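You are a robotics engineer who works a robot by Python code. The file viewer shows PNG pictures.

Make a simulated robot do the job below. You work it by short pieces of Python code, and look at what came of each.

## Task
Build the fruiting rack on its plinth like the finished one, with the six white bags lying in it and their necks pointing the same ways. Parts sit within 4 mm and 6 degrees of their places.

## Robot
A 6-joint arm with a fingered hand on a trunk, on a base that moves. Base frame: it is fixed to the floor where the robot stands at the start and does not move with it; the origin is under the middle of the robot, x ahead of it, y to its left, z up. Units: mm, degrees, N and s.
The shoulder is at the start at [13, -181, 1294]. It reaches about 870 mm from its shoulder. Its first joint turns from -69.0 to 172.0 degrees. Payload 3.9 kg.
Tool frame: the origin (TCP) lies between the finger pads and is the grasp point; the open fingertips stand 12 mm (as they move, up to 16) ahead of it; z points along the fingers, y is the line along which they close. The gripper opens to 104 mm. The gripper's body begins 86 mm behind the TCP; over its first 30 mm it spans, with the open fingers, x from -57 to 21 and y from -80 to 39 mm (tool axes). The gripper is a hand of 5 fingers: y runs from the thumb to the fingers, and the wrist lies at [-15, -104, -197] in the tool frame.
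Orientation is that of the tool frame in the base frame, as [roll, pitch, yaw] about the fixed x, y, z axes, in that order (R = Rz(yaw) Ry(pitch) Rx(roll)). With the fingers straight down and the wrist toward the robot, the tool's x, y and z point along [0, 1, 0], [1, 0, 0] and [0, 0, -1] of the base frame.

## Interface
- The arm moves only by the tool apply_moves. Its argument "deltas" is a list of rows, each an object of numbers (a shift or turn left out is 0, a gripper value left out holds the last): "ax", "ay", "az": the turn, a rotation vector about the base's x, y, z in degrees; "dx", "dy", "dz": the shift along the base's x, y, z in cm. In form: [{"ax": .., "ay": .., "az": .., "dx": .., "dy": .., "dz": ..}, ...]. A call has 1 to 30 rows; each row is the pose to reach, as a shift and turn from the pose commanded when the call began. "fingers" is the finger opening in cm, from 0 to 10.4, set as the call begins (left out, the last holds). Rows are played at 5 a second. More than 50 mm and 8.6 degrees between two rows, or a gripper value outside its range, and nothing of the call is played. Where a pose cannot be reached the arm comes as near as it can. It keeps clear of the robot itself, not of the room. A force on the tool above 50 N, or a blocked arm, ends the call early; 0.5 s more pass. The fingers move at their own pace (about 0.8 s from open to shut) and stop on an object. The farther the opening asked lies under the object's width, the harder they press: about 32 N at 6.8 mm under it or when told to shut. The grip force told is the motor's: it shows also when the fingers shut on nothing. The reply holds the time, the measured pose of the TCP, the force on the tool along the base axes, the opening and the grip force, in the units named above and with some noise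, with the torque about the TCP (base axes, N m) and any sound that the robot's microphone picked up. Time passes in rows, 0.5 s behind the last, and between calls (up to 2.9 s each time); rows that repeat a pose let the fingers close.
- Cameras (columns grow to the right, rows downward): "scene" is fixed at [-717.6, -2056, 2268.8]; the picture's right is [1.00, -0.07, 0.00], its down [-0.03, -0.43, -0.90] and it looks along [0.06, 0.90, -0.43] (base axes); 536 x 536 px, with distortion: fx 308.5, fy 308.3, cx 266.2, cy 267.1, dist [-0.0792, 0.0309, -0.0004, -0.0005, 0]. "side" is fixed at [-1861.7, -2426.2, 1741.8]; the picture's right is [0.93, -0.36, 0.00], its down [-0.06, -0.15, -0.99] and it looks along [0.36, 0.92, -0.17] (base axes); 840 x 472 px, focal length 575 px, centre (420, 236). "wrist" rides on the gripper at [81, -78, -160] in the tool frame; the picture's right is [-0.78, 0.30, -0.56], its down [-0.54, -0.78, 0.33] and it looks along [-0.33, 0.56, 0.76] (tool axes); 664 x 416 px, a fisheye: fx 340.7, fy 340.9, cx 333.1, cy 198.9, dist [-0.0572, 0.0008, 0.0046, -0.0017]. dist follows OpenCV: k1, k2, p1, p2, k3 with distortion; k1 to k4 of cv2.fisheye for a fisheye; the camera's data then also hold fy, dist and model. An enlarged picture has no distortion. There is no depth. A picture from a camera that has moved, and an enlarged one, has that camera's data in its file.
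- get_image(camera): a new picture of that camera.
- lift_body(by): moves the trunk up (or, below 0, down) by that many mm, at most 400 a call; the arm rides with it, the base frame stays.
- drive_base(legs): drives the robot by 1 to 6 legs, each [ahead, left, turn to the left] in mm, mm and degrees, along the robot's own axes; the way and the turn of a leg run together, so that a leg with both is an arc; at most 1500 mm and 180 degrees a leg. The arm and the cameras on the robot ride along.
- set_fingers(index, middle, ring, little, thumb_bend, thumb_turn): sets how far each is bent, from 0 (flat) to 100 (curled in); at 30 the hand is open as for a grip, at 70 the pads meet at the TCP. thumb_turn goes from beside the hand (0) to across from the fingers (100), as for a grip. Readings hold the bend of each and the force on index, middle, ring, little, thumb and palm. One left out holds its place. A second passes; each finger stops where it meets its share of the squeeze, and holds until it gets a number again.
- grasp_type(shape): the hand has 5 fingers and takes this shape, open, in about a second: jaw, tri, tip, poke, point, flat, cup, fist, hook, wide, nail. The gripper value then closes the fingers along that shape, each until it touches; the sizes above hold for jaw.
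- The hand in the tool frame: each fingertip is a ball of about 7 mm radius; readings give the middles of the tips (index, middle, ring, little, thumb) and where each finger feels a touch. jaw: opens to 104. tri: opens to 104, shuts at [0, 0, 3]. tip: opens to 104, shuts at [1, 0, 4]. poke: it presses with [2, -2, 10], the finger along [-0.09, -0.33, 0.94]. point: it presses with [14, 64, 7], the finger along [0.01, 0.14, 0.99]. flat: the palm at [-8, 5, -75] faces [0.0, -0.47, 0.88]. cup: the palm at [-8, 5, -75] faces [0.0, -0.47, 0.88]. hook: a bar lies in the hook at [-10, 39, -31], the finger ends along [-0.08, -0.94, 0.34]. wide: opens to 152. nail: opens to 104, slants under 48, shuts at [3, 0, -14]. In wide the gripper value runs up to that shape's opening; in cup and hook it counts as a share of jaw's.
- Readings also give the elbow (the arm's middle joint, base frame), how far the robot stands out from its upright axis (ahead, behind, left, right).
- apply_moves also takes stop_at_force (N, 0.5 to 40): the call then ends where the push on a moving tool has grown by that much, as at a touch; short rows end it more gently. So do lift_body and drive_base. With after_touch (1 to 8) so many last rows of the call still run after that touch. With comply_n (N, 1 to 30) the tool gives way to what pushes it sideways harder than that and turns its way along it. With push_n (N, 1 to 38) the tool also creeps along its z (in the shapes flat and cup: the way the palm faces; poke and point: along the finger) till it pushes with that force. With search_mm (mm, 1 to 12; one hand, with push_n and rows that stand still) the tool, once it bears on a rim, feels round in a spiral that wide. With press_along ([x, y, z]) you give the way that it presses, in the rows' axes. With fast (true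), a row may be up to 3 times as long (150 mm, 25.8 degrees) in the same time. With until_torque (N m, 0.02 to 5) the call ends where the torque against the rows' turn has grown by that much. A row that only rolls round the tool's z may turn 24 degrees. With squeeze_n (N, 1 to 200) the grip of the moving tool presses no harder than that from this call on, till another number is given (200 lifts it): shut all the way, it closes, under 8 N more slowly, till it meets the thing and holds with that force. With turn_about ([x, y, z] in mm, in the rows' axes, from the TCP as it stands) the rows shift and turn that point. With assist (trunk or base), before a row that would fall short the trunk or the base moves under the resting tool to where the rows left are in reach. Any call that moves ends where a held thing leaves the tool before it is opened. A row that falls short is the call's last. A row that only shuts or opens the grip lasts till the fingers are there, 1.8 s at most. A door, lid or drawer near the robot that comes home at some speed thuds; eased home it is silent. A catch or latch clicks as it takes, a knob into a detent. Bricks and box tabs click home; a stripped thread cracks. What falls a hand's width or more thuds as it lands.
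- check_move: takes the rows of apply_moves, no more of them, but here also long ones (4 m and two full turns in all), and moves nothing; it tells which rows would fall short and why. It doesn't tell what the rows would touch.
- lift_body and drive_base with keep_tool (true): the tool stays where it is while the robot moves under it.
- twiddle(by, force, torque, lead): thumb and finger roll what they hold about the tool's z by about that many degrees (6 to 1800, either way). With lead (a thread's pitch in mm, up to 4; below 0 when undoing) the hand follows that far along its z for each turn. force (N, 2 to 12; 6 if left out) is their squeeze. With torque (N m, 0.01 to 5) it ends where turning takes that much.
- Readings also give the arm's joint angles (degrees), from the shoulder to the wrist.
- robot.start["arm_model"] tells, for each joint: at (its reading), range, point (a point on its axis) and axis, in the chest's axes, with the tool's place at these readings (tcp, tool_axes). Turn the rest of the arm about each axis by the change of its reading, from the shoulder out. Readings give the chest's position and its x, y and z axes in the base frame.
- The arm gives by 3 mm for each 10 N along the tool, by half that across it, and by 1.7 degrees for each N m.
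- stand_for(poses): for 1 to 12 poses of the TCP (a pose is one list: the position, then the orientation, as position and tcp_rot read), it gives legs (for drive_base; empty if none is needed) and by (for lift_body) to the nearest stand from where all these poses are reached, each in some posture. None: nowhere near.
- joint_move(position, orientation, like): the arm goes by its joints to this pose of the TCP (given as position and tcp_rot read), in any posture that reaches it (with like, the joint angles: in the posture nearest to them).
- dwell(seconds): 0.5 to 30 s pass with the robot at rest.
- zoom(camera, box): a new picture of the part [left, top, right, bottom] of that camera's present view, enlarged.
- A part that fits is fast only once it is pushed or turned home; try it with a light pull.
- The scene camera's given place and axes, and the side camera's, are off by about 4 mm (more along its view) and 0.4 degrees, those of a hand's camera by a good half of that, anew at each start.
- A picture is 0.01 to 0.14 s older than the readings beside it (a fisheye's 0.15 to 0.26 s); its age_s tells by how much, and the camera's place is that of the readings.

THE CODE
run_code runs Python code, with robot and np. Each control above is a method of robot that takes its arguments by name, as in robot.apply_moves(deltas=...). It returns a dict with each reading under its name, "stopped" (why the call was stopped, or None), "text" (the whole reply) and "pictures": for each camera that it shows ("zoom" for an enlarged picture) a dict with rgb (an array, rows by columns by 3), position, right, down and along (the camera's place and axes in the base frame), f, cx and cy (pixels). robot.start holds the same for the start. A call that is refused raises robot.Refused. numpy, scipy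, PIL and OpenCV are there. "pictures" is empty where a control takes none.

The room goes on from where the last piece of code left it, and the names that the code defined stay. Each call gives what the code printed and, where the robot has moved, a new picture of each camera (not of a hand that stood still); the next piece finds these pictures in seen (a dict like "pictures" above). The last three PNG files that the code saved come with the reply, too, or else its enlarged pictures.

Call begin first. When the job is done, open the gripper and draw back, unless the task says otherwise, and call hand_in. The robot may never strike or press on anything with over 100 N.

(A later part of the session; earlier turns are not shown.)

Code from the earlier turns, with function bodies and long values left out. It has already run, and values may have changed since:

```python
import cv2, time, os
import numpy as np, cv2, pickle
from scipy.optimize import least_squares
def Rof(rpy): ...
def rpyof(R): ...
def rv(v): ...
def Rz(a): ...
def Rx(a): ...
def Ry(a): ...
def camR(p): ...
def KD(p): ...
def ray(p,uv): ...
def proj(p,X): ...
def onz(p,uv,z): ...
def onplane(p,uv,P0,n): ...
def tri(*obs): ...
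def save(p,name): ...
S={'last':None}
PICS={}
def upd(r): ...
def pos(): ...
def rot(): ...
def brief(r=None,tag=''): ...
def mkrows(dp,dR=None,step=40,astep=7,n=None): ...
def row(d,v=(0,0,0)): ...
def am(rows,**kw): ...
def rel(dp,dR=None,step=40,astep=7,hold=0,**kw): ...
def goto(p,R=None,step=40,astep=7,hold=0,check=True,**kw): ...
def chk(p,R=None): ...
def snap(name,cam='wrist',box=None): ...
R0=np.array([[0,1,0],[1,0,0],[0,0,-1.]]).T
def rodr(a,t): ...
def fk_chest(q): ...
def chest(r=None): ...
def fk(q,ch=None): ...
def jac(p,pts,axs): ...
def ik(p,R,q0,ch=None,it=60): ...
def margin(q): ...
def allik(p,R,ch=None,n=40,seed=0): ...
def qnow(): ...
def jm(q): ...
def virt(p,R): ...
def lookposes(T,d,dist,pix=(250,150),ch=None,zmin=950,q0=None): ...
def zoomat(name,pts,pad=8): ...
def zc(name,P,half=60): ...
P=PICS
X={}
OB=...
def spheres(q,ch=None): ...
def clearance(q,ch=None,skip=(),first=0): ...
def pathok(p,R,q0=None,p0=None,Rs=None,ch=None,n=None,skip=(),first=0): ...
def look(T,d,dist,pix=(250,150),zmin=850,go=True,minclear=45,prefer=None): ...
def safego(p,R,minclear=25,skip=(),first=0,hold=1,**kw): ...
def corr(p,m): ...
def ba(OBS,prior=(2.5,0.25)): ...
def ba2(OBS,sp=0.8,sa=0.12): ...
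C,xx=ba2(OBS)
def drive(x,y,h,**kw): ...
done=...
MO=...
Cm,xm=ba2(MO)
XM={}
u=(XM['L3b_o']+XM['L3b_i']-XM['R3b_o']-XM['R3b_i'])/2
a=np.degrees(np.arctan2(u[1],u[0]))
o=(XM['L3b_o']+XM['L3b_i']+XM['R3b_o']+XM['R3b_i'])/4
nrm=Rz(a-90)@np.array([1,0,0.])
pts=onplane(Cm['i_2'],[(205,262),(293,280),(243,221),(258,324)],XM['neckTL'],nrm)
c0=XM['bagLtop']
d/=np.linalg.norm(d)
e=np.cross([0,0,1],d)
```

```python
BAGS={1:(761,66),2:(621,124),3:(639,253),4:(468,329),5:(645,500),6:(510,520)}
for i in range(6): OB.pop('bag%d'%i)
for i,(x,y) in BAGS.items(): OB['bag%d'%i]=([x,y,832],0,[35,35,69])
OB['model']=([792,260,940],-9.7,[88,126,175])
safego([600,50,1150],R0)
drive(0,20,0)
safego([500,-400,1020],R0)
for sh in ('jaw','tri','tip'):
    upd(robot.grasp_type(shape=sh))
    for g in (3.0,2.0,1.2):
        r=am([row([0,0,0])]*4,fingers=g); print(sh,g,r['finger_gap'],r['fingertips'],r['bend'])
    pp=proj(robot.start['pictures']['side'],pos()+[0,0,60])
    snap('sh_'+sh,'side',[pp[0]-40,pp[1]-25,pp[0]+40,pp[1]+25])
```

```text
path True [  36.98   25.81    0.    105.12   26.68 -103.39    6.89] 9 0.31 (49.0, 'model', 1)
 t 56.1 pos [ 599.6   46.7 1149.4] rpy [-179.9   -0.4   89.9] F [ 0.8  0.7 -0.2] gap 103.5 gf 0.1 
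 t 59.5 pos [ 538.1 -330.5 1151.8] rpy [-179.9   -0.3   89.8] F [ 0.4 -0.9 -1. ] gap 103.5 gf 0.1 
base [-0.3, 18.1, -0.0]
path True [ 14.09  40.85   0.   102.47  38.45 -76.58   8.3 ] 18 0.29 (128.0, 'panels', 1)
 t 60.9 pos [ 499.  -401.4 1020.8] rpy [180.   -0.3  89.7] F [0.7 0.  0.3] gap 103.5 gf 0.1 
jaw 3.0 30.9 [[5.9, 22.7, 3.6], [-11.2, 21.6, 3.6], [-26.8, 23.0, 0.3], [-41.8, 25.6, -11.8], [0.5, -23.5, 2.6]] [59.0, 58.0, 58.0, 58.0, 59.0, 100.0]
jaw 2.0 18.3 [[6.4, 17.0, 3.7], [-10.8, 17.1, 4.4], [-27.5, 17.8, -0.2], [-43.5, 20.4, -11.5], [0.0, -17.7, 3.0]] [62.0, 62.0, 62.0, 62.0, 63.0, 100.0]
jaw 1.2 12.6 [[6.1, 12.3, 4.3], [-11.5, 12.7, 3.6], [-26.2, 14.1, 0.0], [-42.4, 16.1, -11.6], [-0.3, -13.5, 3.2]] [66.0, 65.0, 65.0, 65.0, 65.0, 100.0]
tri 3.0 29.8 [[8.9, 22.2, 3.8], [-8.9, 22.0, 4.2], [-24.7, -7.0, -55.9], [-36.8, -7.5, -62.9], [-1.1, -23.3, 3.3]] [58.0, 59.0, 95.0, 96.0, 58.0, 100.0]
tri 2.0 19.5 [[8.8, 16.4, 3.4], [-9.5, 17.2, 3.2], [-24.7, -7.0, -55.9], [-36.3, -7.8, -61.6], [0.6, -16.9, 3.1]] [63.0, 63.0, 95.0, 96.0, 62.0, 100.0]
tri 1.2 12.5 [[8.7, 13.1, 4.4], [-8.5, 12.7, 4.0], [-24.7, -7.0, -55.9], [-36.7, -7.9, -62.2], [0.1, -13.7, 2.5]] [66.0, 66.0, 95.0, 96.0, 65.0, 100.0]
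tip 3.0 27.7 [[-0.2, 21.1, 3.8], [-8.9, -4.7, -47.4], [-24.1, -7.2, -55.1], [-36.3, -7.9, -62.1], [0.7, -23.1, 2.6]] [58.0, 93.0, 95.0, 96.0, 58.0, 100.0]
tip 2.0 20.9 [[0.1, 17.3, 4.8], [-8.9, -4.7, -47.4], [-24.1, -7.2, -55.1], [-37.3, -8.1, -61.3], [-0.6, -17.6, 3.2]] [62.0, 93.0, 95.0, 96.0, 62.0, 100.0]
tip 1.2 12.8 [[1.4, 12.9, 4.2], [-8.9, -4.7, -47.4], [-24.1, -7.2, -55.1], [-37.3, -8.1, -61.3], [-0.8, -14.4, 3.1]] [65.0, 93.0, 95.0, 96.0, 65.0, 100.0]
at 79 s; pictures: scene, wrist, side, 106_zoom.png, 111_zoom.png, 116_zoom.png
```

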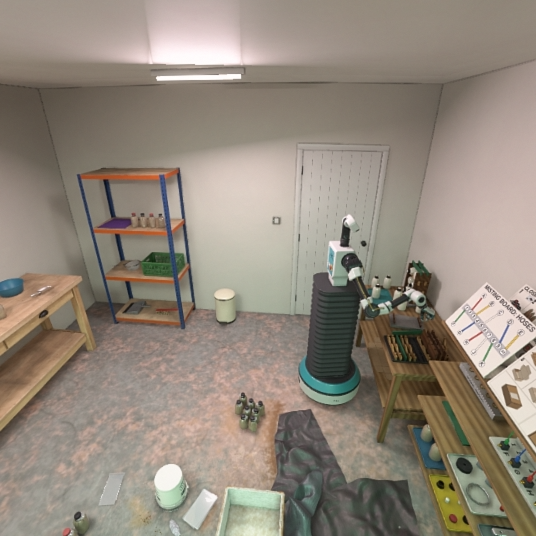

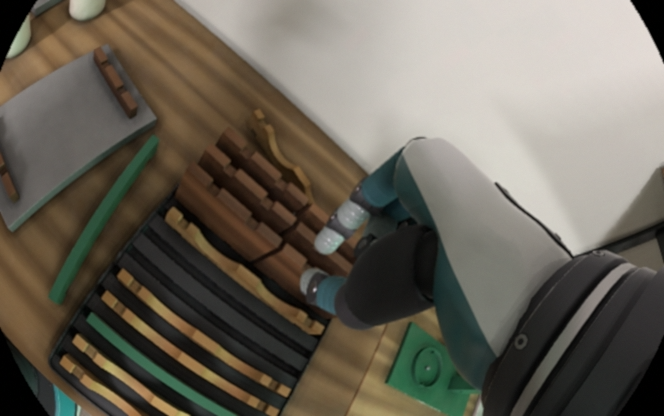

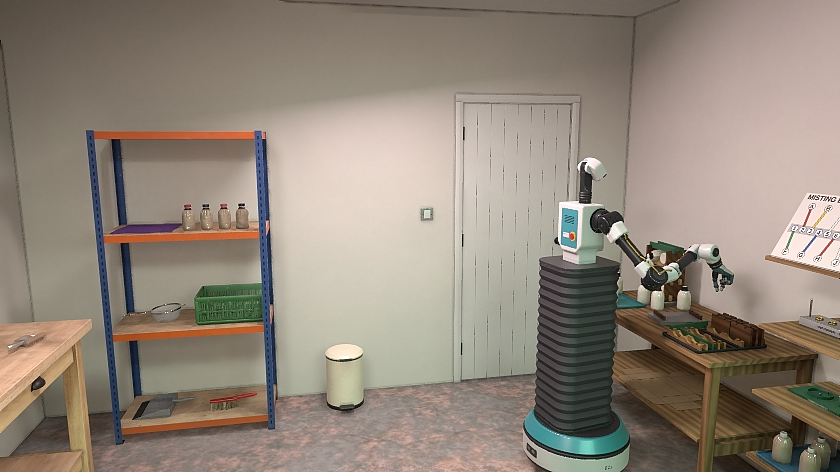

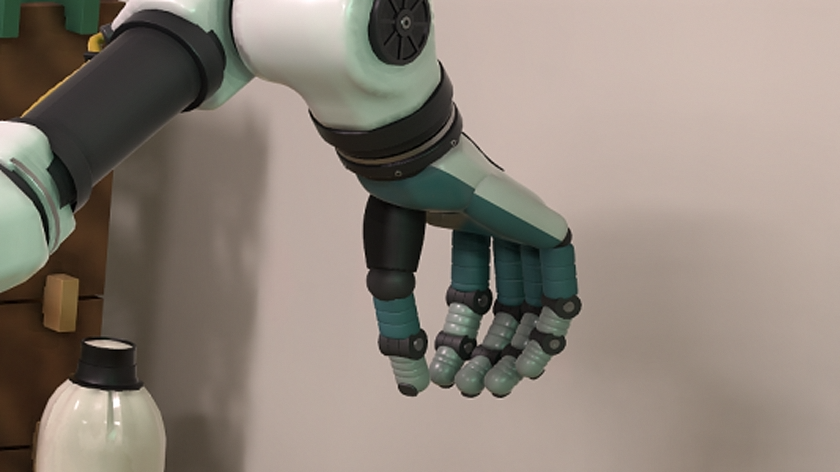

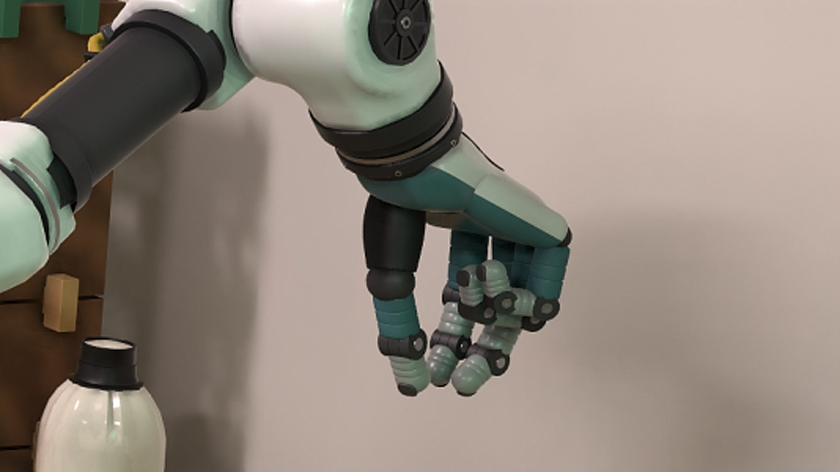

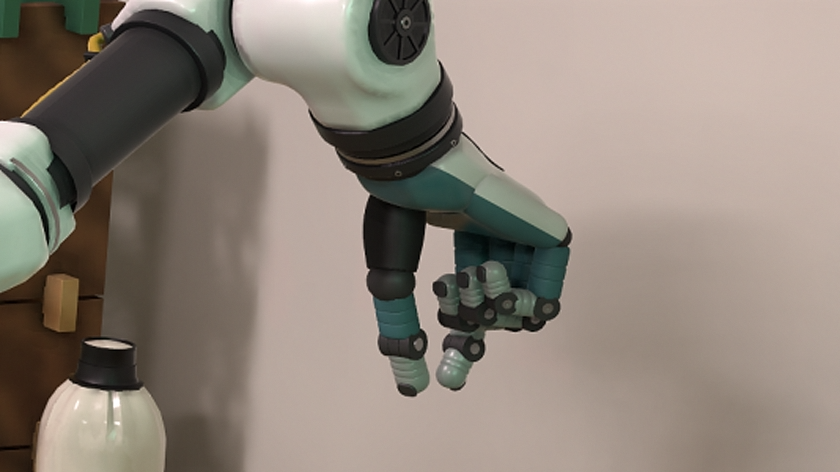

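```python
def prof(cam,uvs,A,B):
    u=(B-A); u[2]=0; L=np.linalg.norm(u); u/=L; n=np.cross(u,[0,0,1]); w=onplane(cam,uvs,A,n)-A
    return L,np.c_[w@u,w[:,2]]
print('panel R', *prof(C['g_2'],[(308,102),(384,222),(378,230),(358,236),(389,284),(408,275),(417,277),(512,424),(506,430),(488,432),(516,476),(533,470),(541,472),(603,564),(353,627),(122,337),(153,373)],X['P1Rr-']+(X['P1Ll-']-X['P1Rr-'])/np.linalg.norm(X['P1Ll-']-X['P1Rr-'])*129,X['P1Rr-'].copy()))
print('panel L', *prof(C['g_1'],[(334,180),(391,273),(380,284),(402,322),(421,311),(494,429),(481,438),(502,471),(517,461),(562,535),(200,315)],X['P1Ll-'].copy(),X['P1Lr-'].copy()))
uR=(X['P1Rr-']-X['P1Ll-']); uR[2]=0; uR/=np.linalg.norm(uR)
print('rail L', *prof(C['g_1'],[(182,328),(213,373),(203,382),(228,418),(243,410),(269,441),(265,470),(275,515),(305,563),(345,590),(386,602),(142,366),(178,413),(200,442)],X['R5l-'].copy(),X['R5l-']+uR*240))
print('rail R', *prof(C['g_2'],[(0,183),(74,314),(68,360),(85,425),(130,478),(190,518),(243,539),(270,578),(252,587),(282,628),(303,621),(193,603),(226,643)],X['R5l-'].copy(),X['R5l-']+uR*240))
print('sill',*prof(C['c_sillB'],[(105,428),(226,374),(224,361),(274,340),(287,345),(437,277),(432,264),(476,246),(490,251),(587,207),(87,394),(551,184)],X['B--'].copy(),X['B+-'].copy()))
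print('sill top',np.c_[(onz(C['f_1'],[(176,279),(286,331),(292,336),(327,351),(333,352),(467,416),(473,419),(505,433),(511,436),(598,478)],857)-X['P2Ll+'])@uR])
print('rail top',np.c_[(onz(C['e_2'],[(93,372),(134,390),(165,404),(188,413),(322,480),(378,506),(495,563),(513,571),(536,582),(559,592)],796)-X['R3l-'])@uR])
```

```text
panel R 128.99999998128192 [[ -1.15   0.58]
 [ 29.41   0.3 ]
 [ 30.54  -2.26]
 [ 30.02  -7.8 ]
 [ 43.05  -7.89]
 [ 42.73  -2.05]
 [ 43.94  -0.26]
 [ 85.68  -0.2 ]
 [ 86.7   -2.6 ]
 [ 85.79  -7.33]
 [ 99.09  -7.52]
 [ 98.82  -2.33]
 [ 99.93  -0.68]
 [128.88  -0.01]
 [129.43 -81.85]
 [ 30.17 -87.09]
 [ 41.89 -85.81]]
panel L 129.400123112403 [[  0.17  -0.06]
 [ 29.82  -1.07]
 [ 30.17  -7.29]
 [ 42.88  -8.28]
 [ 43.83   0.81]
 [ 86.36  -0.26]
 [ 86.55  -7.14]
 [ 99.51  -7.35]
 [ 99.22   0.6 ]
 [128.93  -0.4 ]
 [  0.46 -83.72]]
rail L 239.99999999999991 [[  0.3   -0.22]
 [ 15.52  -1.21]
 [ 15.49  -7.69]
 [ 28.3   -8.55]
 [ 29.35  -0.3 ]
 [ 41.43   0.83]
 [ 47.73  -9.47]
 [ 61.24 -19.58]
 [ 80.21 -22.56]
 [ 95.4  -14.13]
 [106.11  -0.43]
 [ -0.13 -27.11]
 [ 17.3  -27.28]
 [ 28.37 -27.49]]
rail R 239.99999999999991 [[105.82   5.04]
 [137.7   -0.76]
 [146.7  -11.28]
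 [162.51 -20.06]
 [178.75 -18.86]
 [193.38 -10.68]
 [202.72  -0.51]
 [214.72  -1.09]
 [215.78  -7.96]
 [228.99  -8.23]
 [228.52  -0.85]
 [215.71 -28.43]
 [229.24 -27.85]]
sill 128.76815123682627 [[ -0.08  -0.75]
 [ 28.97   0.66]
 [ 30.42  -6.21]
 [ 42.96  -5.02]
 [ 44.58   0.53]
 [ 84.66   1.89]
 [ 86.62  -6.12]
 [ 98.79  -4.75]
 [100.09   1.37]
 [128.73   2.29]
 [ -0.09 -21.75]
 [129.07 -20.03]]
sill top [[ -0.08]
 [ 30.46]
 [ 32.46]
 [ 42.46]
 [ 44.  ]
 [ 85.45]
 [ 87.41]
 [ 97.71]
 [ 99.72]
 [129.58]]
rail top [[ -0.05]
 [ 17.5 ]
 [ 31.24]
 [ 41.42]
 [107.66]
 [137.38]
 [205.34]
 [216.31]
 [230.8 ]
 [245.38]]
at 79 s; pictures: none, as the robot has not moved
```

```python
ef = r'''
from scipy.ndimage import map_coordinates, gaussian_filter
D=dict(t=11.3,PL=128.,PN=28.,PH=93.,nw=12.4,nd=7.7,ch=1.4,RL=242.,RN=98.8,RH=32.,cx=47.5,cw=32.5,cd=21.,SH=23.,TH=32.,QL=254.,QW=166.,QH=16.)
def notch(c,z,s,d):
    w=d['nw']/2; h=d['ch']
    return [(c-w-h,z),(c-w,z-s*h),(c-w,z-s*d['nd']),(c+w,z-s*d['nd']),(c+w,z-s*h),(c+w+h,z)]
def profile(kind,d=None):
    d=d or D   # origin: middle of the top face, z up
    if kind in('panel','sill'):
        L=d['PL']/2; H=d['PH'] if kind=='panel' else d['SH']
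        top=[(-L,0)]+notch(-d['PN'],0,1,d)+notch(d['PN'],0,1,d)+[(L,0)]
        bot=[(-L,-H)]+((notch(-d['PN'],-H,-1,d)+notch(d['PN'],-H,-1,d)) if kind=='panel' else [])+[(L,-H)]
        pts=top+bot[::-1]; sm=[]
    elif kind=='plinth':
        L=d['QL']/2; pts=[(-L,0),(L,0),(L,-d['QH']),(-L,-d['QH'])]; sm=[]
    else:
        L=d['RL']/2; H=d['RH'] if kind=='rail' else d['TH']; sm=[]
        if kind=='rail':
            r=(d['cw']**2+d['cd']**2)/(2*d['cd']); a0=np.arcsin(d['cw']/r)
            arc=lambda c:[(c+r*np.sin(a),r-d['cd']-r*np.cos(a)) for a in np.linspace(-a0,a0,13)]
            top=[(-L,0)]+notch(-d['RN'],0,1,d)+arc(-d['cx'])+arc(d['cx'])+notch(d['RN'],0,1,d)+[(L,0)]
            sm=list(range(8,19))+list(range(21,32))
        else: top=[(-L,0),(L,0)]
        bot=[(-L,-H)]+notch(-d['RN'],-H,-1,d)+notch(d['RN'],-H,-1,d)+[(L,-H)]
        pts=top+bot[::-1]
    return np.array(pts,float),sm
def thick(kind,d=None):
    d=d or D; return d['QW'] if kind=='plinth' else d['t']
def edges(kind,d=None):
    pr,sm=profile(kind,d); t=thick(kind,d)/2; n=len(pr); E=[]
    for s in(-t,t):
        for i in range(n): E.append([[pr[i,0],s,pr[i,1]],[pr[(i+1)%n,0],s,pr[(i+1)%n,1]]])
    for i in range(n):
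        if i not in sm: E.append([[pr[i,0],-t,pr[i,1]],[pr[i,0],t,pr[i,1]]])
    return np.array(E)
def pmask(kind,d=None):
    pr,_=profile(kind,d); m=np.zeros((1100,2800),np.uint8)
    cv2.fillPoly(m,[np.round(np.c_[(pr[:,0]+140)*10,(5-pr[:,1])*10]).astype(np.int32)],1)
    return cv2.erode(m,np.ones((5,5),np.uint8))
BAGP=np.array([(0,31),(4,35.5),(80,36),(92,33),(103,27),(111,19),(114,19.5),(115,16.5),(135,15.5)])
def blocked(W,o,obj,masks,d=None):
    kind,p,R=obj[:3]
    a=(W-p)@R; b=(o-p)@R; v=b-a; L=np.linalg.norm(v,axis=1); v=v/L[:,None]; out=np.zeros(len(W),bool)
    if kind=='sphere':
        s=np.clip(-(a*v).sum(1),0,L); return np.linalg.norm(a+v*s[:,None],axis=1)<obj[3]
    if kind=='bag':
        s0=-((a-[0,0,67])*v).sum(1)
        for ds in np.arange(-75,76,3.):
            s=s0+ds; x=a+v*s[:,None]; out|=(s>1.5)&(s<L)&(x[:,2]>0)&(x[:,2]<135)&(np.hypot(x[:,0],x[:,1])<np.interp(x[:,2],BAGP[:,0],BAGP[:,1])+(obj[3] if len(obj)>3 else 1))
        return out
    t=thick(kind,d)/2-0.2; vy=np.where(np.abs(v[:,1])<1e-6,1e-6,v[:,1])
    s1=(-t-a[:,1])/vy; s2=(t-a[:,1])/vy; lo=np.maximum(np.minimum(s1,s2),0); hi=np.minimum(np.maximum(s1,s2),np.minimum(L,250))
    if kind not in masks: masks[kind]=pmask(kind,d)
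    m=masks[kind]
    for f in np.linspace(0,1,25)**2:
        x=a+v*(lo+(hi-lo)*f)[:,None]; i=np.round((x[:,0]+140)*10).astype(int); j=np.round((5-x[:,2])*10).astype(int)
        ok=(hi>lo)&(i>=0)&(i<2800)&(j>=0)&(j<1100)
        out[ok]|=m[j[ok],i[ok]]>0
    return out
def samples(kind,sp=2.0):
    E=edges(kind); I=[];F=[]
    for i,e in enumerate(E):
        L=np.linalg.norm(e[1]-e[0])
        if L<2.5: continue
        n=max(1,int(L/(sp if L<30 else 1.5*sp)))
        for k in range(n): I.append(i); F.append((k+1)/(n+1))
    return np.array(I),np.array(F)
def wpts(obj,I,F,d=None):
    E=edges(obj[0],d)[I]; a=E[:,0]+(E[:,1]-E[:,0])*F[:,None]; t=E[:,1]-E[:,0]; t/=np.linalg.norm(t,axis=1)[:,None]
    return a@obj[2].T+obj[1],t@obj[2].T
def visible(cam,objs,occ,k,d,masks,sp=2.0,keep=None):
    obj=objs[k]; I,F=samples(obj[0],sp); W,T=wpts(obj,I,F,d); uv=proj(cam,W); h,w=cam['rgb'].shape[:2]
    ok=(uv[:,0]>6)&(uv[:,0]<w-7)&(uv[:,1]>6)&(uv[:,1]<h-7)&(((W-cam['position'])@cam['along'])>20)
    if keep is not None: ok&=keep(obj,W,cam)
    for ob in list(objs)+list(occ)+list(cam.get('occ',[])):
        if ok.any(): ok[ok]&=~blocked(W[ok],np.array(cam['position']),ob,masks,d)
    return I[ok],F[ok],W[ok],T[ok],uv[ok]
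def search(cam,uv,nrm,k):
    if 'g' not in cam: cam['g']=gaussian_filter(np.sqrt(cam['rgb'].astype(float)*255),(0.8,0.8,0))
    s=np.arange(-k-1,k+1.01,0.5); tg=np.c_[-nrm[:,1],nrm[:,0]]; pr=0
    for o in(-2,0,2):
        xy=uv[:,None]+nrm[:,None]*s[None,:,None]+tg[:,None]*o
        pr=pr+np.stack([map_coordinates(cam['g'][...,c],[xy[...,1]-cam.get('po',0),xy[...,0]-cam.get('po',0)],order=1,mode='nearest') for c in range(3)],-1)/3
    g=np.linalg.norm(pr[:,2:]-pr[:,:-2],axis=2); ss=s[1:-1]
    pk=np.zeros_like(g,bool); pk[:,1:-1]=(g[:,1:-1]>=g[:,:-2])&(g[:,1:-1]>g[:,2:])
    sc=np.where(pk,np.sqrt(g)*np.exp(-0.5*(ss/(0.8*k))**2),0); i=np.clip(sc.argmax(1),1,len(ss)-2); r=np.arange(len(i))
    a,b,c=g[r,i-1],g[r,i],g[r,i+1]; off=np.clip(0.5*(a-c)/np.minimum(a-2*b+c,-1e-6),-1,1)
    return ss[i]+0.5*off,np.where(sc.max(1)>0,b,0)
def efit(build,x0,sig,ranges=(3,2,1.2,0.7,0.5),occ=(),keep=None,gmin=2.0,verbose=True):
    """build(x)-> cams, objs, dims ; ranges in mm"""
    x0=np.array(x0,float); sig=np.array(sig,float); x=x0.copy()
    for rg in ranges:
        cams,objs,d=build(x); masks={}; M=[]
        for ci,cam in enumerate(cams):
            for k in range(len(objs)):
                I,F,W,T,uv=visible(cam,objs,occ,k,d,masks,keep=keep)
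                if len(I)<3: continue
                tg=proj(cam,W+T*0.5)-uv; ln=np.linalg.norm(tg,axis=1); tg/=ln[:,None]; nrm=np.c_[-tg[:,1],tg[:,0]]
                mmpx=np.median((W-cam['position'])@cam['along'])/cam['f']
                off,g=search(cam,uv,nrm,max(2.0,rg/mmpx)); ok=g>gmin
                if ok.any(): M.append((ci,k,I[ok],F[ok],(uv+nrm*off[:,None])[ok],nrm[ok],np.minimum(g[ok]/8,1)**0.5,mmpx))
        if not M: print('no edges'); return x,None
        sc=max(0.2,rg/4)
        def res(x,raw=False):
            cams,objs,d=build(x); out=[]
            for ci,k,I,F,m,nrm,w,mmpx in M:
                e=((proj(cams[ci],wpts(objs[k],I,F,d)[0])-m)*nrm).sum(1)*mmpx
                out.append(e if raw else w*np.sign(e)*np.sqrt(np.log1p((e/sc)**2))*0.5)
            return np.concatenate(out) if raw else np.r_[np.concatenate(out),(x-x0)/sig]
        s=least_squares(res,x,x_scale=sig,max_nfev=12,diff_step=None); x=s.x
    e=res(x,True); sd=np.sqrt(np.diag(np.linalg.inv(s.jac.T@s.jac)))
    if verbose: print('  fit n',len(e),'med|e| %.2f'%np.median(np.abs(e)),'inl %.2f'%np.mean(np.abs(e)<0.35))
    return x,sd
def overlay(cam,objs,name=None,d=None,occ=(),cols=((0,255,255),(255,0,255),(255,255,0),(0,255,0),(255,80,80)),keep=None):
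    im=cam['rgb'].copy(); masks={}
    for k in range(len(objs)):
        if objs[k][0] in('bag','sphere'): continue
        uv=visible(cam,objs,occ,k,d,masks,sp=1.2,keep=keep)[4]
        for u in uv: cv2.circle(im,(int(round(u[0]*8)),int(round(u[1]*8))),6,cols[k%len(cols)],-1,cv2.LINE_AA,3)
    if name: save(im,name)
    return im
def mosaic(ims,name):
    h=max(i.shape[0] for i in ims); save(np.concatenate([np.pad(i,((0,h-i.shape[0]),(0,4),(0,0))) for i in ims],1),name)
def plinthobjs(p,R,d=None):
    d=d or D # p: centre at the sill tops' height, R: x along the rails
    return [('sill',p+R@[s*d['RN'],0,0],R@Rz(90)) for s in(-1,1)]+[('plinth',p+R@[0,0,-d['SH']],R)]
'''
open('/workdir/efit.py','w').write(ef); exec(ef)
safego([420,-480,1080],R0,minclear=20) if False else None
pp=proj(robot.start['pictures']['side'],[563,-91,790]); snap('s_pl','side',[pp[0]-36,pp[1]-20,pp[0]+36,pp[1]+20])
ims=[]
for n in ('c_sillA','c_sillB','d_sillA','d_sillB'): ims.append(overlay(C[n],plinthobjs(np.array([563.5,-89.5,805]),Rz(-20))))
mosaic(ims[:2],'o1.png'); mosaic(ims[2:],'o2.png'); overlay(P['s_pl'],plinthobjs(np.array([563.5,-89.5,805]),Rz(-20)),'o3.png');
```

```text
at 79 s; pictures: o1.png, o2.png, o3.png
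```

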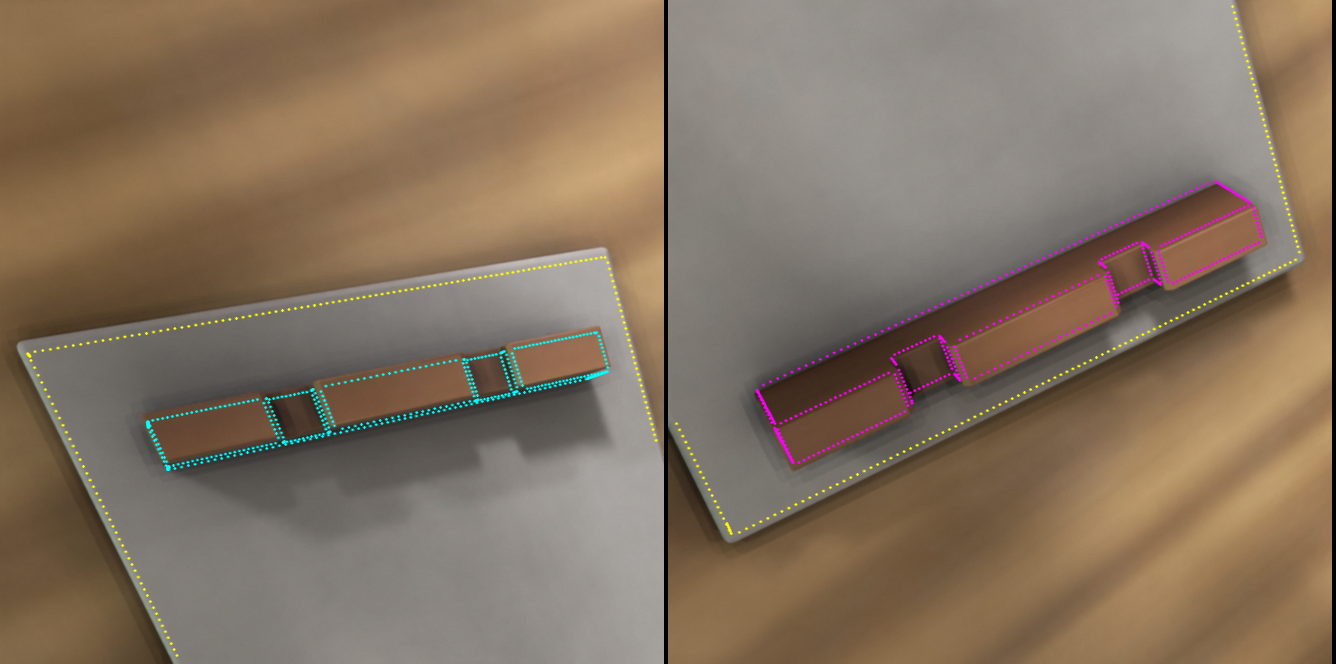

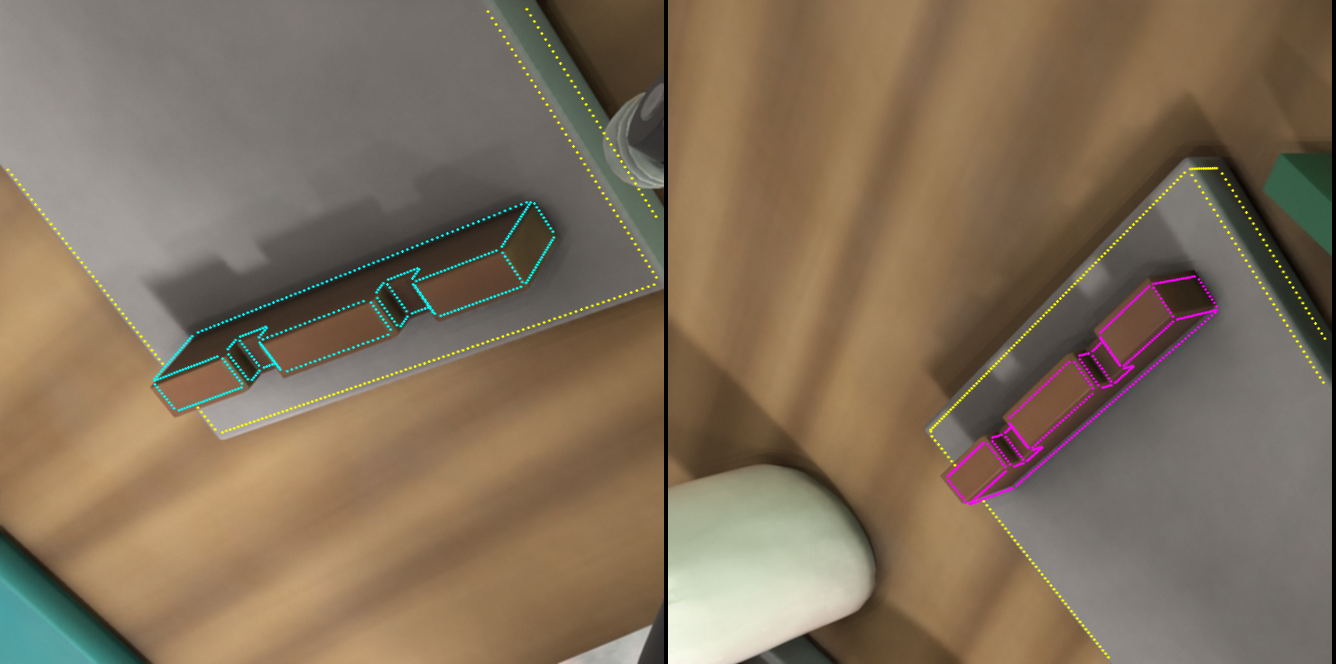

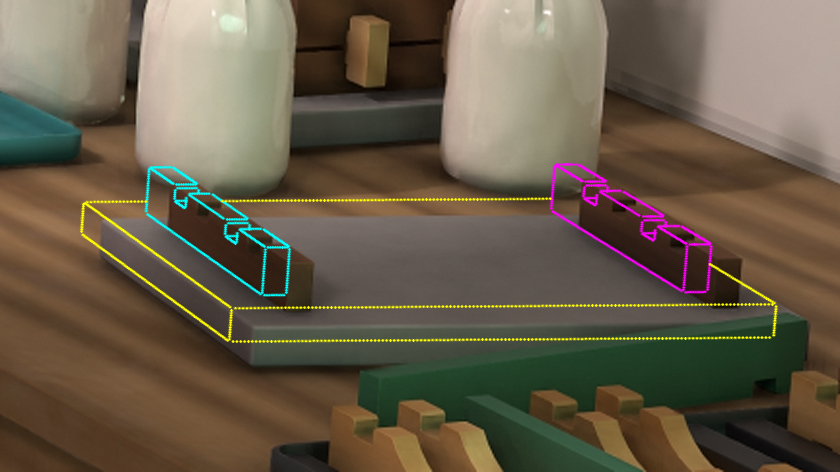

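```python
keys=['t','PL','PN','nw','nd','ch','RN','SH','QL','QW','QH']
d0=dict(D,t=11.8,PL=130,PN=28.5,RN=100,QL=258,QW=169,QH=20,SH=23)
# side camera rough offset
sp=P['s_pl']; ms=np.array([0,0,0,np.degrees(14/sp['f']),-np.degrees(24/sp['f']),0])
def build(x):
    d=dict(d0); d.update(dict(zip(keys,x[:11]))); p=x[11:14]; R=Rz(x[14])
    cams=[corr(C[n],x[15:21]) for n in('c_sillA','c_sillB')]+[corr(C[n],x[21:27]) for n in('d_sillA','d_sillB')]+[corr(sp,x[27:33])]
    return cams,plinthobjs(p,R,d),d
for c_ in list(C.values())+[sp]: c_['g']=gaussian_filter(np.sqrt(c_['rgb'].astype(float)*255),(0.8,0.8,0))
x0=np.r_[[d0[k] for k in keys],563.5,-89.5,805,-20,np.zeros(12),ms]
sig=np.r_[[2]*11,3,3,3,1,[1.5]*3,[.2]*3,[1.5]*3,[.2]*3,[5]*3,[.4]*3]
t0=time.time(); x,sd_=efit(build,x0,sig); print(time.time()-t0)
print({k:(round(v,2),round(s,2)) for k,v,s in zip(keys,x,sd_)}); print(x[11:15]); print(x[15:].reshape(-1,6))
cams,objs,d=build(x); ims=[overlay(c,objs,d=d) for c in cams]; mosaic(ims[:2],'o1.png'); mosaic(ims[2:4],'o2.png'); save(ims[4],'o3.png')
```

```text
fit n 2206 med|e| 0.12 inl 0.84
10.957563638687134
{'t': (np.float64(11.71), np.float64(0.04)), 'PL': (np.float64(128.87), np.float64(0.23)), 'PN': (np.float64(27.9), np.float64(0.06)), 'nw': (np.float64(12.56), np.float64(0.1)), 'nd': (np.float64(6.97), np.float64(0.13)), 'ch': (np.float64(0.07), np.float64(0.06)), 'RN': (np.float64(99.96), np.float64(0.15)), 'SH': (np.float64(23.43), np.float64(0.06)), 'QL': (np.float64(258.68), np.float64(0.4)), 'QW': (np.float64(168.68), np.float64(0.28)), 'QH': (np.float64(18.9), np.float64(0.09))}
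[564.08 -90.2  805.83 -19.96]
[[-0.62  0.17  0.47 -0.09  0.11 -0.09]
 [-0.56  0.9  -0.13  0.16  0.01  0.05]
 [-0.09  3.3  -1.19  0.24 -0.16  0.1 ]]
at 79 s; pictures: o1.png, o2.png, o3.png
```

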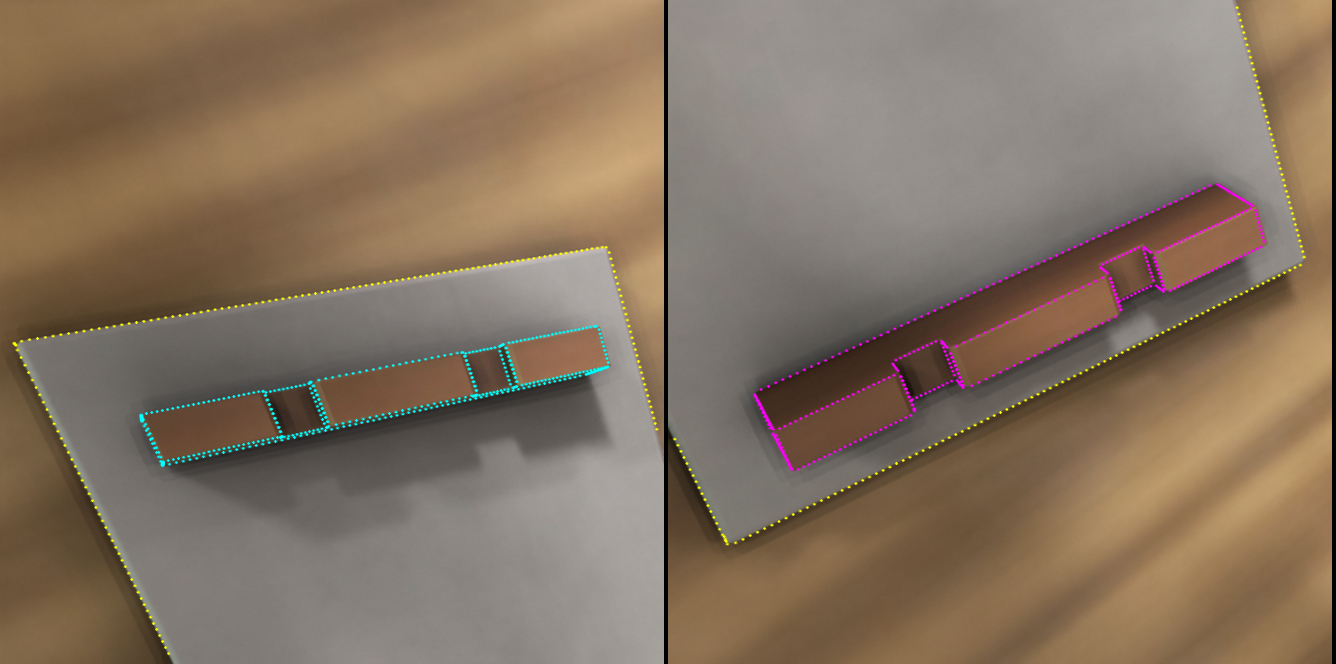

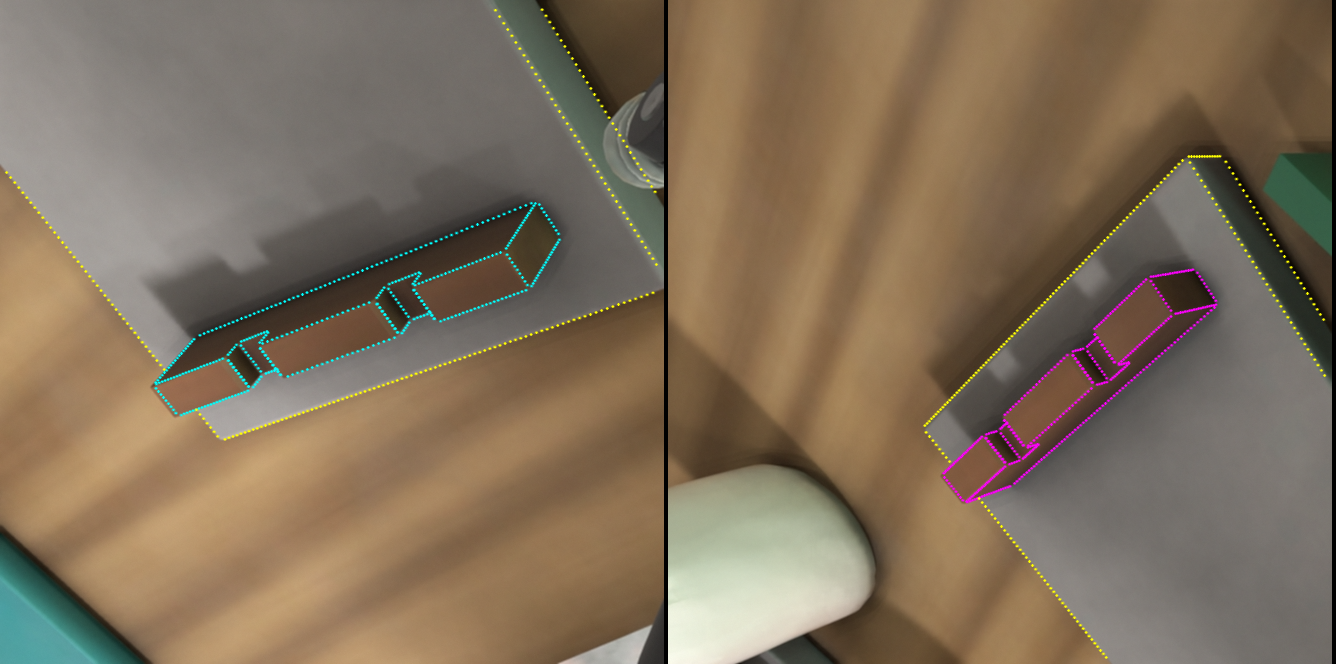

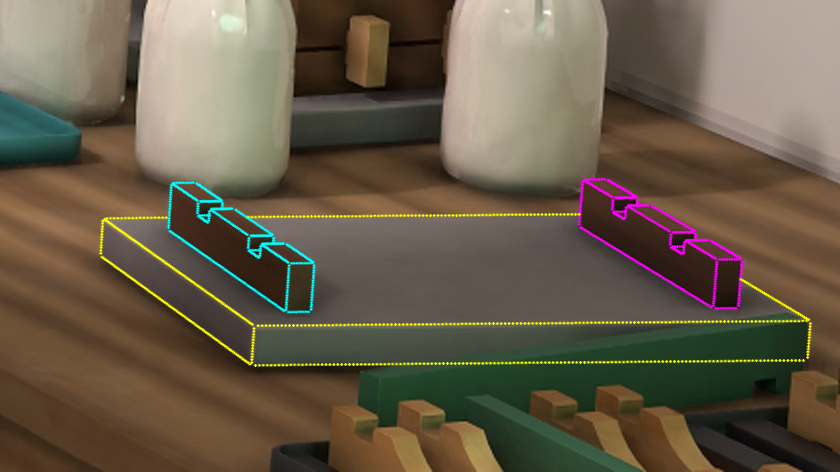

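```python
D.update(t=11.7,PL=129.3,PN=28.,nw=12.9,nd=7.5,ch=1.4,RN=100.,SH=23.6,QL=258.8,QW=168.8,QH=19.2,PH=94.5,RL=245.,RH=31.5,TH=31.5,cx=48.,cw=32.5,cd=21.)
PLc=np.array([564.1,-90.2,805.8]); PLyaw=-19.96
st=['b','c','d','e','f','g']
def camc(n): 
    i=st.index(n[0]); return corr(P[n],xx[:6]+xx[6+6*i:12+6*i])
def mid(*k): return np.mean([X[i] for i in k],0)
uT=Rz(80.4)@np.array([1,0,0.])
PARTS={}
PARTS['R4']=['rail',mid('R4l+','R4l-','R4r+','R4r-'),Rz(80.6)]
PARTS['R3']=['rail',mid('R3l+','R3l-','R3r+','R3r-'),Rz(80.6)]
PARTS['T1']=['tie',mid('T1l+','T1l-','T1r+','T1r-'),Rz(80.5)]
PARTS['R2']=['rail',mid('R2r+','R2r-')+uT*122.5,Rz(80.5)]
PARTS['R1']=['rail',mid('R1r+','R1r-')+uT*122.5,Rz(80.5)]
PARTS['R5']=['rail',mid('R5l+','R5l-')-uT*122.5,Rz(80.5)]
for r_ in '123': PARTS['P%sL'%r_]=['panel',mid(*['P%sL'%r_+s for s in('l+','l-','r+','r-')]),Rz(80.5)]
for r_ in '12': PARTS['P%sR'%r_]=['panel',mid('P%sRr+'%r_,'P%sRr-'%r_)+uT*64.7,Rz(80.5)]
PARTS['P3R']=['panel',PARTS['P2R'][1]+PARTS['P3L'][1]-PARTS['P2L'][1],Rz(80.5)]
e_=onz(camc('f_3'),[(217,212),(561,553)],794); print(e_,np.linalg.norm(e_[1]-e_[0]))
PARTS['R6']=['rail',e_.mean(0),Rz(np.degrees(np.arctan2(*(e_[0]-e_[1])[1::-1])))]
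e_=onz(camc('e0'),[(102,129)],794); e2=onz(camc('g_1'),[(162,80)],794); print(e_,e2,np.linalg.norm(e2-e_))
PARTS['T2']=['tie',(e_+e2)/2,Rz(np.degrees(np.arctan2(*(e2-e_)[1::-1])))]
for k in PARTS:
    if PARTS[k][0]!='panel' and k not in('R6','T2'): PARTS[k][1][2]=797
    print(k,PARTS[k][1],rpyof(PARTS[k][2]))
allo=[tuple(v) for v in PARTS.values()]
mosaic([overlay(camc(n),allo) for n in('e_1','e_2')],'o1.png');mosaic([overlay(camc(n),allo) for n in('g_1','g_2')],'o2.png');mosaic([overlay(camc(n),allo) for n in('f_3','g_3')],'o3.png')
```

```text
[[ 759.13 -325.85  794.  ]
 [ 648.38 -544.19  794.  ]] 244.8156348427962
[ 384.44 -226.84  794.  ] [ 624.97 -232.55  794.  ] 240.60034479349852
R4 [ 437.7  -405.79  797.  ] [ 0.   0.  80.6]
R3 [ 405.76 -400.6   797.  ] [ 0.   0.  80.6]
T1 [ 373.63 -395.08  797.  ] [ 0.   0.  80.5]
R2 [ 341.22 -390.29  797.  ] [ 0.   0.  80.5]
R1 [ 308.89 -385.21  797.  ] [ 0.   0.  80.5]
R5 [ 533.85 -422.26  797.  ] [ 0.   0.  80.5]
P1L [ 577.69 -360.26  856.72] [ 0.   0.  80.5]
P2L [ 609.19 -365.83  857.24] [ 0.   0.  80.5]
P3L [ 641.86 -370.95  856.2 ] [ 0.   0.  80.5]
P1R [ 555.   -494.42  856.88] [ 0.   0.  80.5]
P2R [ 587.18 -499.94  856.8 ] [ 0.   0.  80.5]
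P3R [ 619.85 -505.06  855.76] [ 0.   0.  80.5]
R6 [ 703.75 -435.02  794.  ] [ 0.   0.  63.1]
T2 [ 504.71 -229.7   794.  ] [ 0.    0.   -1.36]
at 79 s; pictures: o1.png, o2.png, o3.png
```

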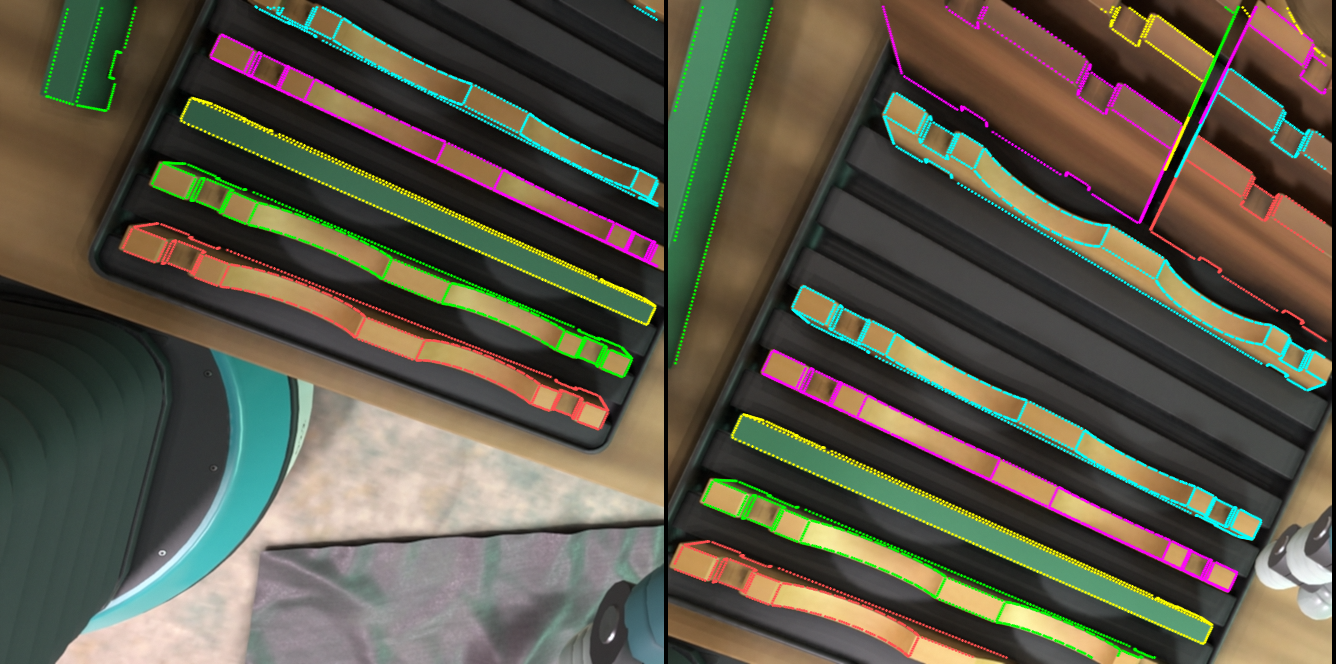

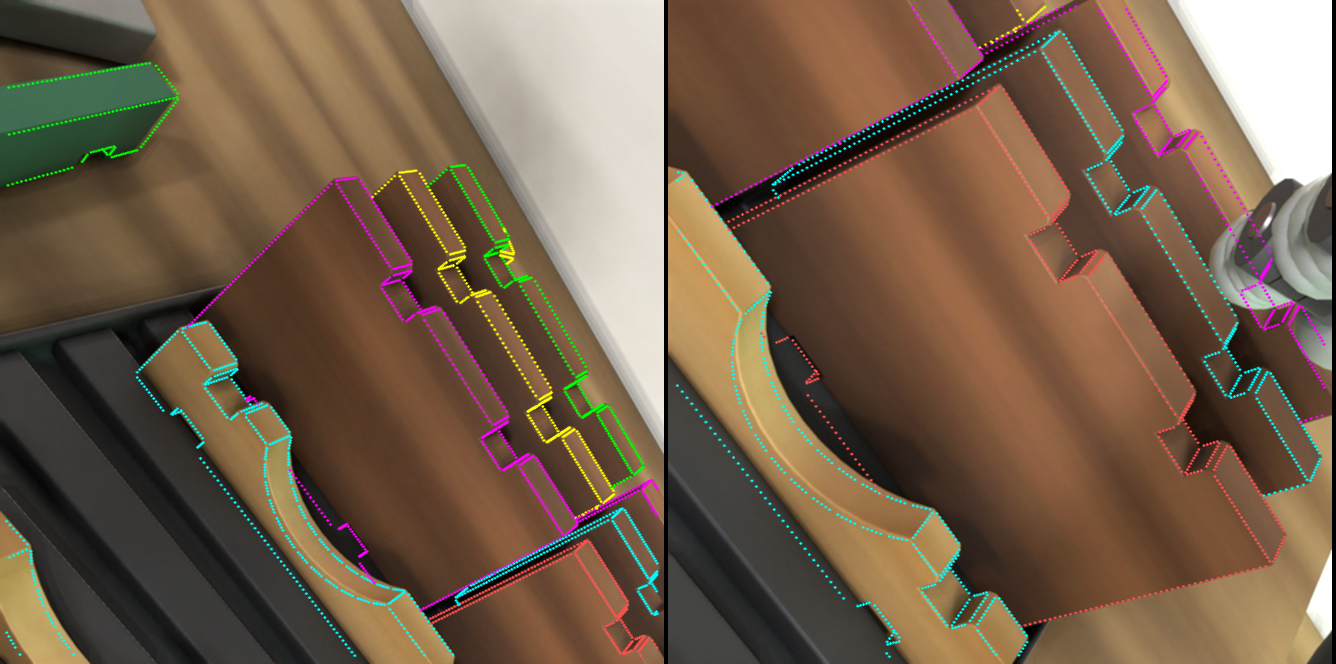

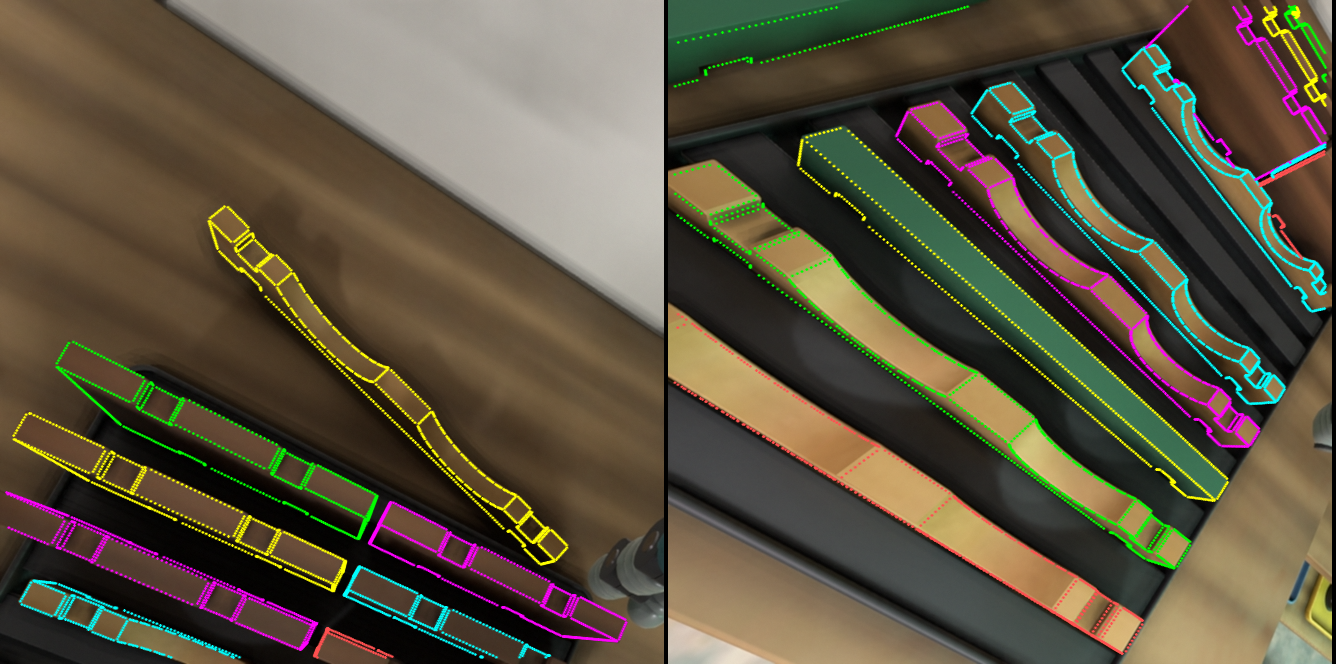

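```python
pl = r'''
D.update(RL=244.,cd=18.7,cw=32.7,PH=93.)
def chestfor(x,y,h,z): return np.array([x,y,0])+Rz(h)@np.array([-25.8,-4.5,z]),Rz(h)@rv([-0.22,0.65,0])
QN=np.array([15,20,0,95,15,-70,0.])
def edgedist(x,y): return (np.array([226,-614])-[x,y])@np.array([np.cos(np.radians(-9.7)),np.sin(np.radians(-9.7))])
def mg(q): return min(margin(q),q[1]+10)
def score(poses,b,skip=None):
    ch=chestfor(*b); w=1e9; q=QN
    for p,R in poses:
        q,ok,sv=ik(p,R,q,ch,it=25)
        if not ok: q,ok,sv=ik(p,R,QN,ch,it=25)
        if not ok or q[5]>-10: return -1
        w=min(w,mg(q),sv*110)
        if skip is not None: w=min(w,clearance(q,ch,skip,first=12)[0]/1.5)
    return w
def toolR(yaw):  # tool x at this yaw, z down
    return Rz(yaw-90)@R0
def stands(poses,ys=range(0,501,100),ds=(325,400,480),hs=(-30,-15,0,15,30,45),zs=(1200,1280,1350),top=6,skip=None):
    out=[]
    for y in ys:
        for dd in ds:
            x=226+((y+614)*np.sin(np.radians(9.7))-dd)/np.cos(np.radians(9.7))
            for h in hs:
                for z in zs:
                    s=score(poses,(x,y,h,z),skip)
                    if s>0: out.append((round(s,1),round(x),y,h,z))
    out.sort(reverse=True); return out[:top]
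'''
open('/workdir/pl.py','w').write(pl); exec(pl)
print(chest(),edgedist(0,0))
def up(p,z): return np.array(p,float)+[0,0,z]
t0=time.time()
U=Rz(PLyaw)@np.array([1,0,0.]); V=Rz(PLyaw)@np.array([0,1,0.])
railplace=[(PLc+s*28*V+[0,0,z],toolR(160)) for s in(-1,1) for z in(10,130)]
print('rail place',stands(railplace))
print('rail place top',stands([(up(p,290),R) for p,R in railplace],zs=(1350,)))
print('R6',stands([(up(PARTS['R6'][1],z),toolR(63)) for z in(-5,150)],ys=(-50,0,100)))
print('R4',stands([(up(PARTS['R4'][1],z),toolR(80)) for z in(-5,150)],ys=(-50,0,100)))
print(time.time()-t0)
```

```text
(array([ -27.8,   12.7, 1345.2]), array([[ 1.,  0.,  0.],
       [-0.,  1., -0.],
       [-0.,  0.,  1.]])) 326.2214630669925
rail place [(np.float64(29.9), 1, 0, 30, 1350), (np.float64(29.9), -75, 0, 30, 1280), (np.float64(28.3), 18, 100, 15, 1350), (np.float64(24.9), 35, 200, 15, 1350), (np.float64(22.0), 35, 200, 15, 1280), (np.float64(22.0), 18, 100, 15, 1280)]
rail place top [(np.float64(11.4), 35, 200, 15, 1350), (np.float64(6.9), -156, 0, 45, 1350), (np.float64(6.7), -156, 0, 30, 1350), (np.float64(6.4), -139, 100, 30, 1350), (np.float64(6.3), -139, 100, 15, 1350), (np.float64(5.6), -75, 0, 30, 1350)]
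R6 [(np.float64(20.9), -7, -50, 15, 1200), (np.float64(18.8), -7, -50, 30, 1280), (np.float64(15.9), 1, 0, 15, 1200), (np.float64(14.8), -7, -50, 30, 1200), (np.float64(12.4), 1, 0, 30, 1280), (np.float64(4.2), 1, 0, 30, 1200)]
R4 [(np.float64(32.9), -75, 0, 0, 1280), (np.float64(32.2), 1, 0, 0, 1350), (np.float64(31.8), 18, 100, -15, 1280), (np.float64(31.4), -165, -50, 15, 1280), (np.float64(30.8), -165, -50, 15, 1350), (np.float64(29.7), -58, 100, 0, 1280)]
22.266722917556763
at 79 s; pictures: none, as the robot has not moved
```

```python
upd(robot.grasp_type(shape='tri'))
am([row([0,0,0])]*3,fingers=1.8)
c=PARTS['R4'][1]; Rg=toolR(80.6)
safego(up(c,110),Rg,skip=('tray',))
safego(up(c,25),Rg,skip=('tray','table'),step=20,hold=2)
MOUNT=xx[:6].copy()
def wsnap(name,box=(110,90,400,380)):
    p=snap(name,box=box); p['raw']=dict(p); q=corr(p,MOUNT); q['tips']=np.array(S['last']['fingertips']); PICS[name]=q; return q
def drawtips(im,cam):
    for t in cam['tips']:
        W=cam['tcp']+cam['R']@t; uv=proj(cam,W); r=7.5*cam['f']/((W-cam['position'])@cam['along'])
        cv2.circle(im,(int(uv[0]*8),int(uv[1]*8)),int(r*8),(255,0,0),1,cv2.LINE_AA,3)
    return im
a=wsnap('h1',(110,90,400,380)); b=wsnap('h2',(260,190,400,330))
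allo=[tuple(v) for v in PARTS.values()]
mosaic([drawtips(overlay(c_,allo),c_) for c_ in(a,b)],'o1.png'); print(S['last']['fingertips'])
```

```text
path True [ -4.25  37.96   0.   102.85  26.36 -60.58  19.72] 40 0.3 (59.0, 'panels', 2)
 t 84.0 pos [ 436.5 -406.6  907.1] rpy [180.    0.1  80.9] F [-0.4 -0.1  0. ] gap 16.5 gf 0.0 
path True [ -1.52  28.77   0.    88.17  22.34 -50.32  10.92] 46 0.38 (47.0, 'panels', 3)
 t 85.4 pos [ 440.7 -403.8  820.4] rpy [-179.9    0.    80.5] F [-0.2  0.7 -0.3] gap 16.5 gf 0.0 
[[8.8, 16.1, 4.5], [-10.1, 16.2, 3.7], [-24.1, -7.2, -55.1], [-35.6, -7.7, -61.8], [0.2, -17.4, 2.1]]
at 85 s; pictures: scene, wrist, side, o1.png
```

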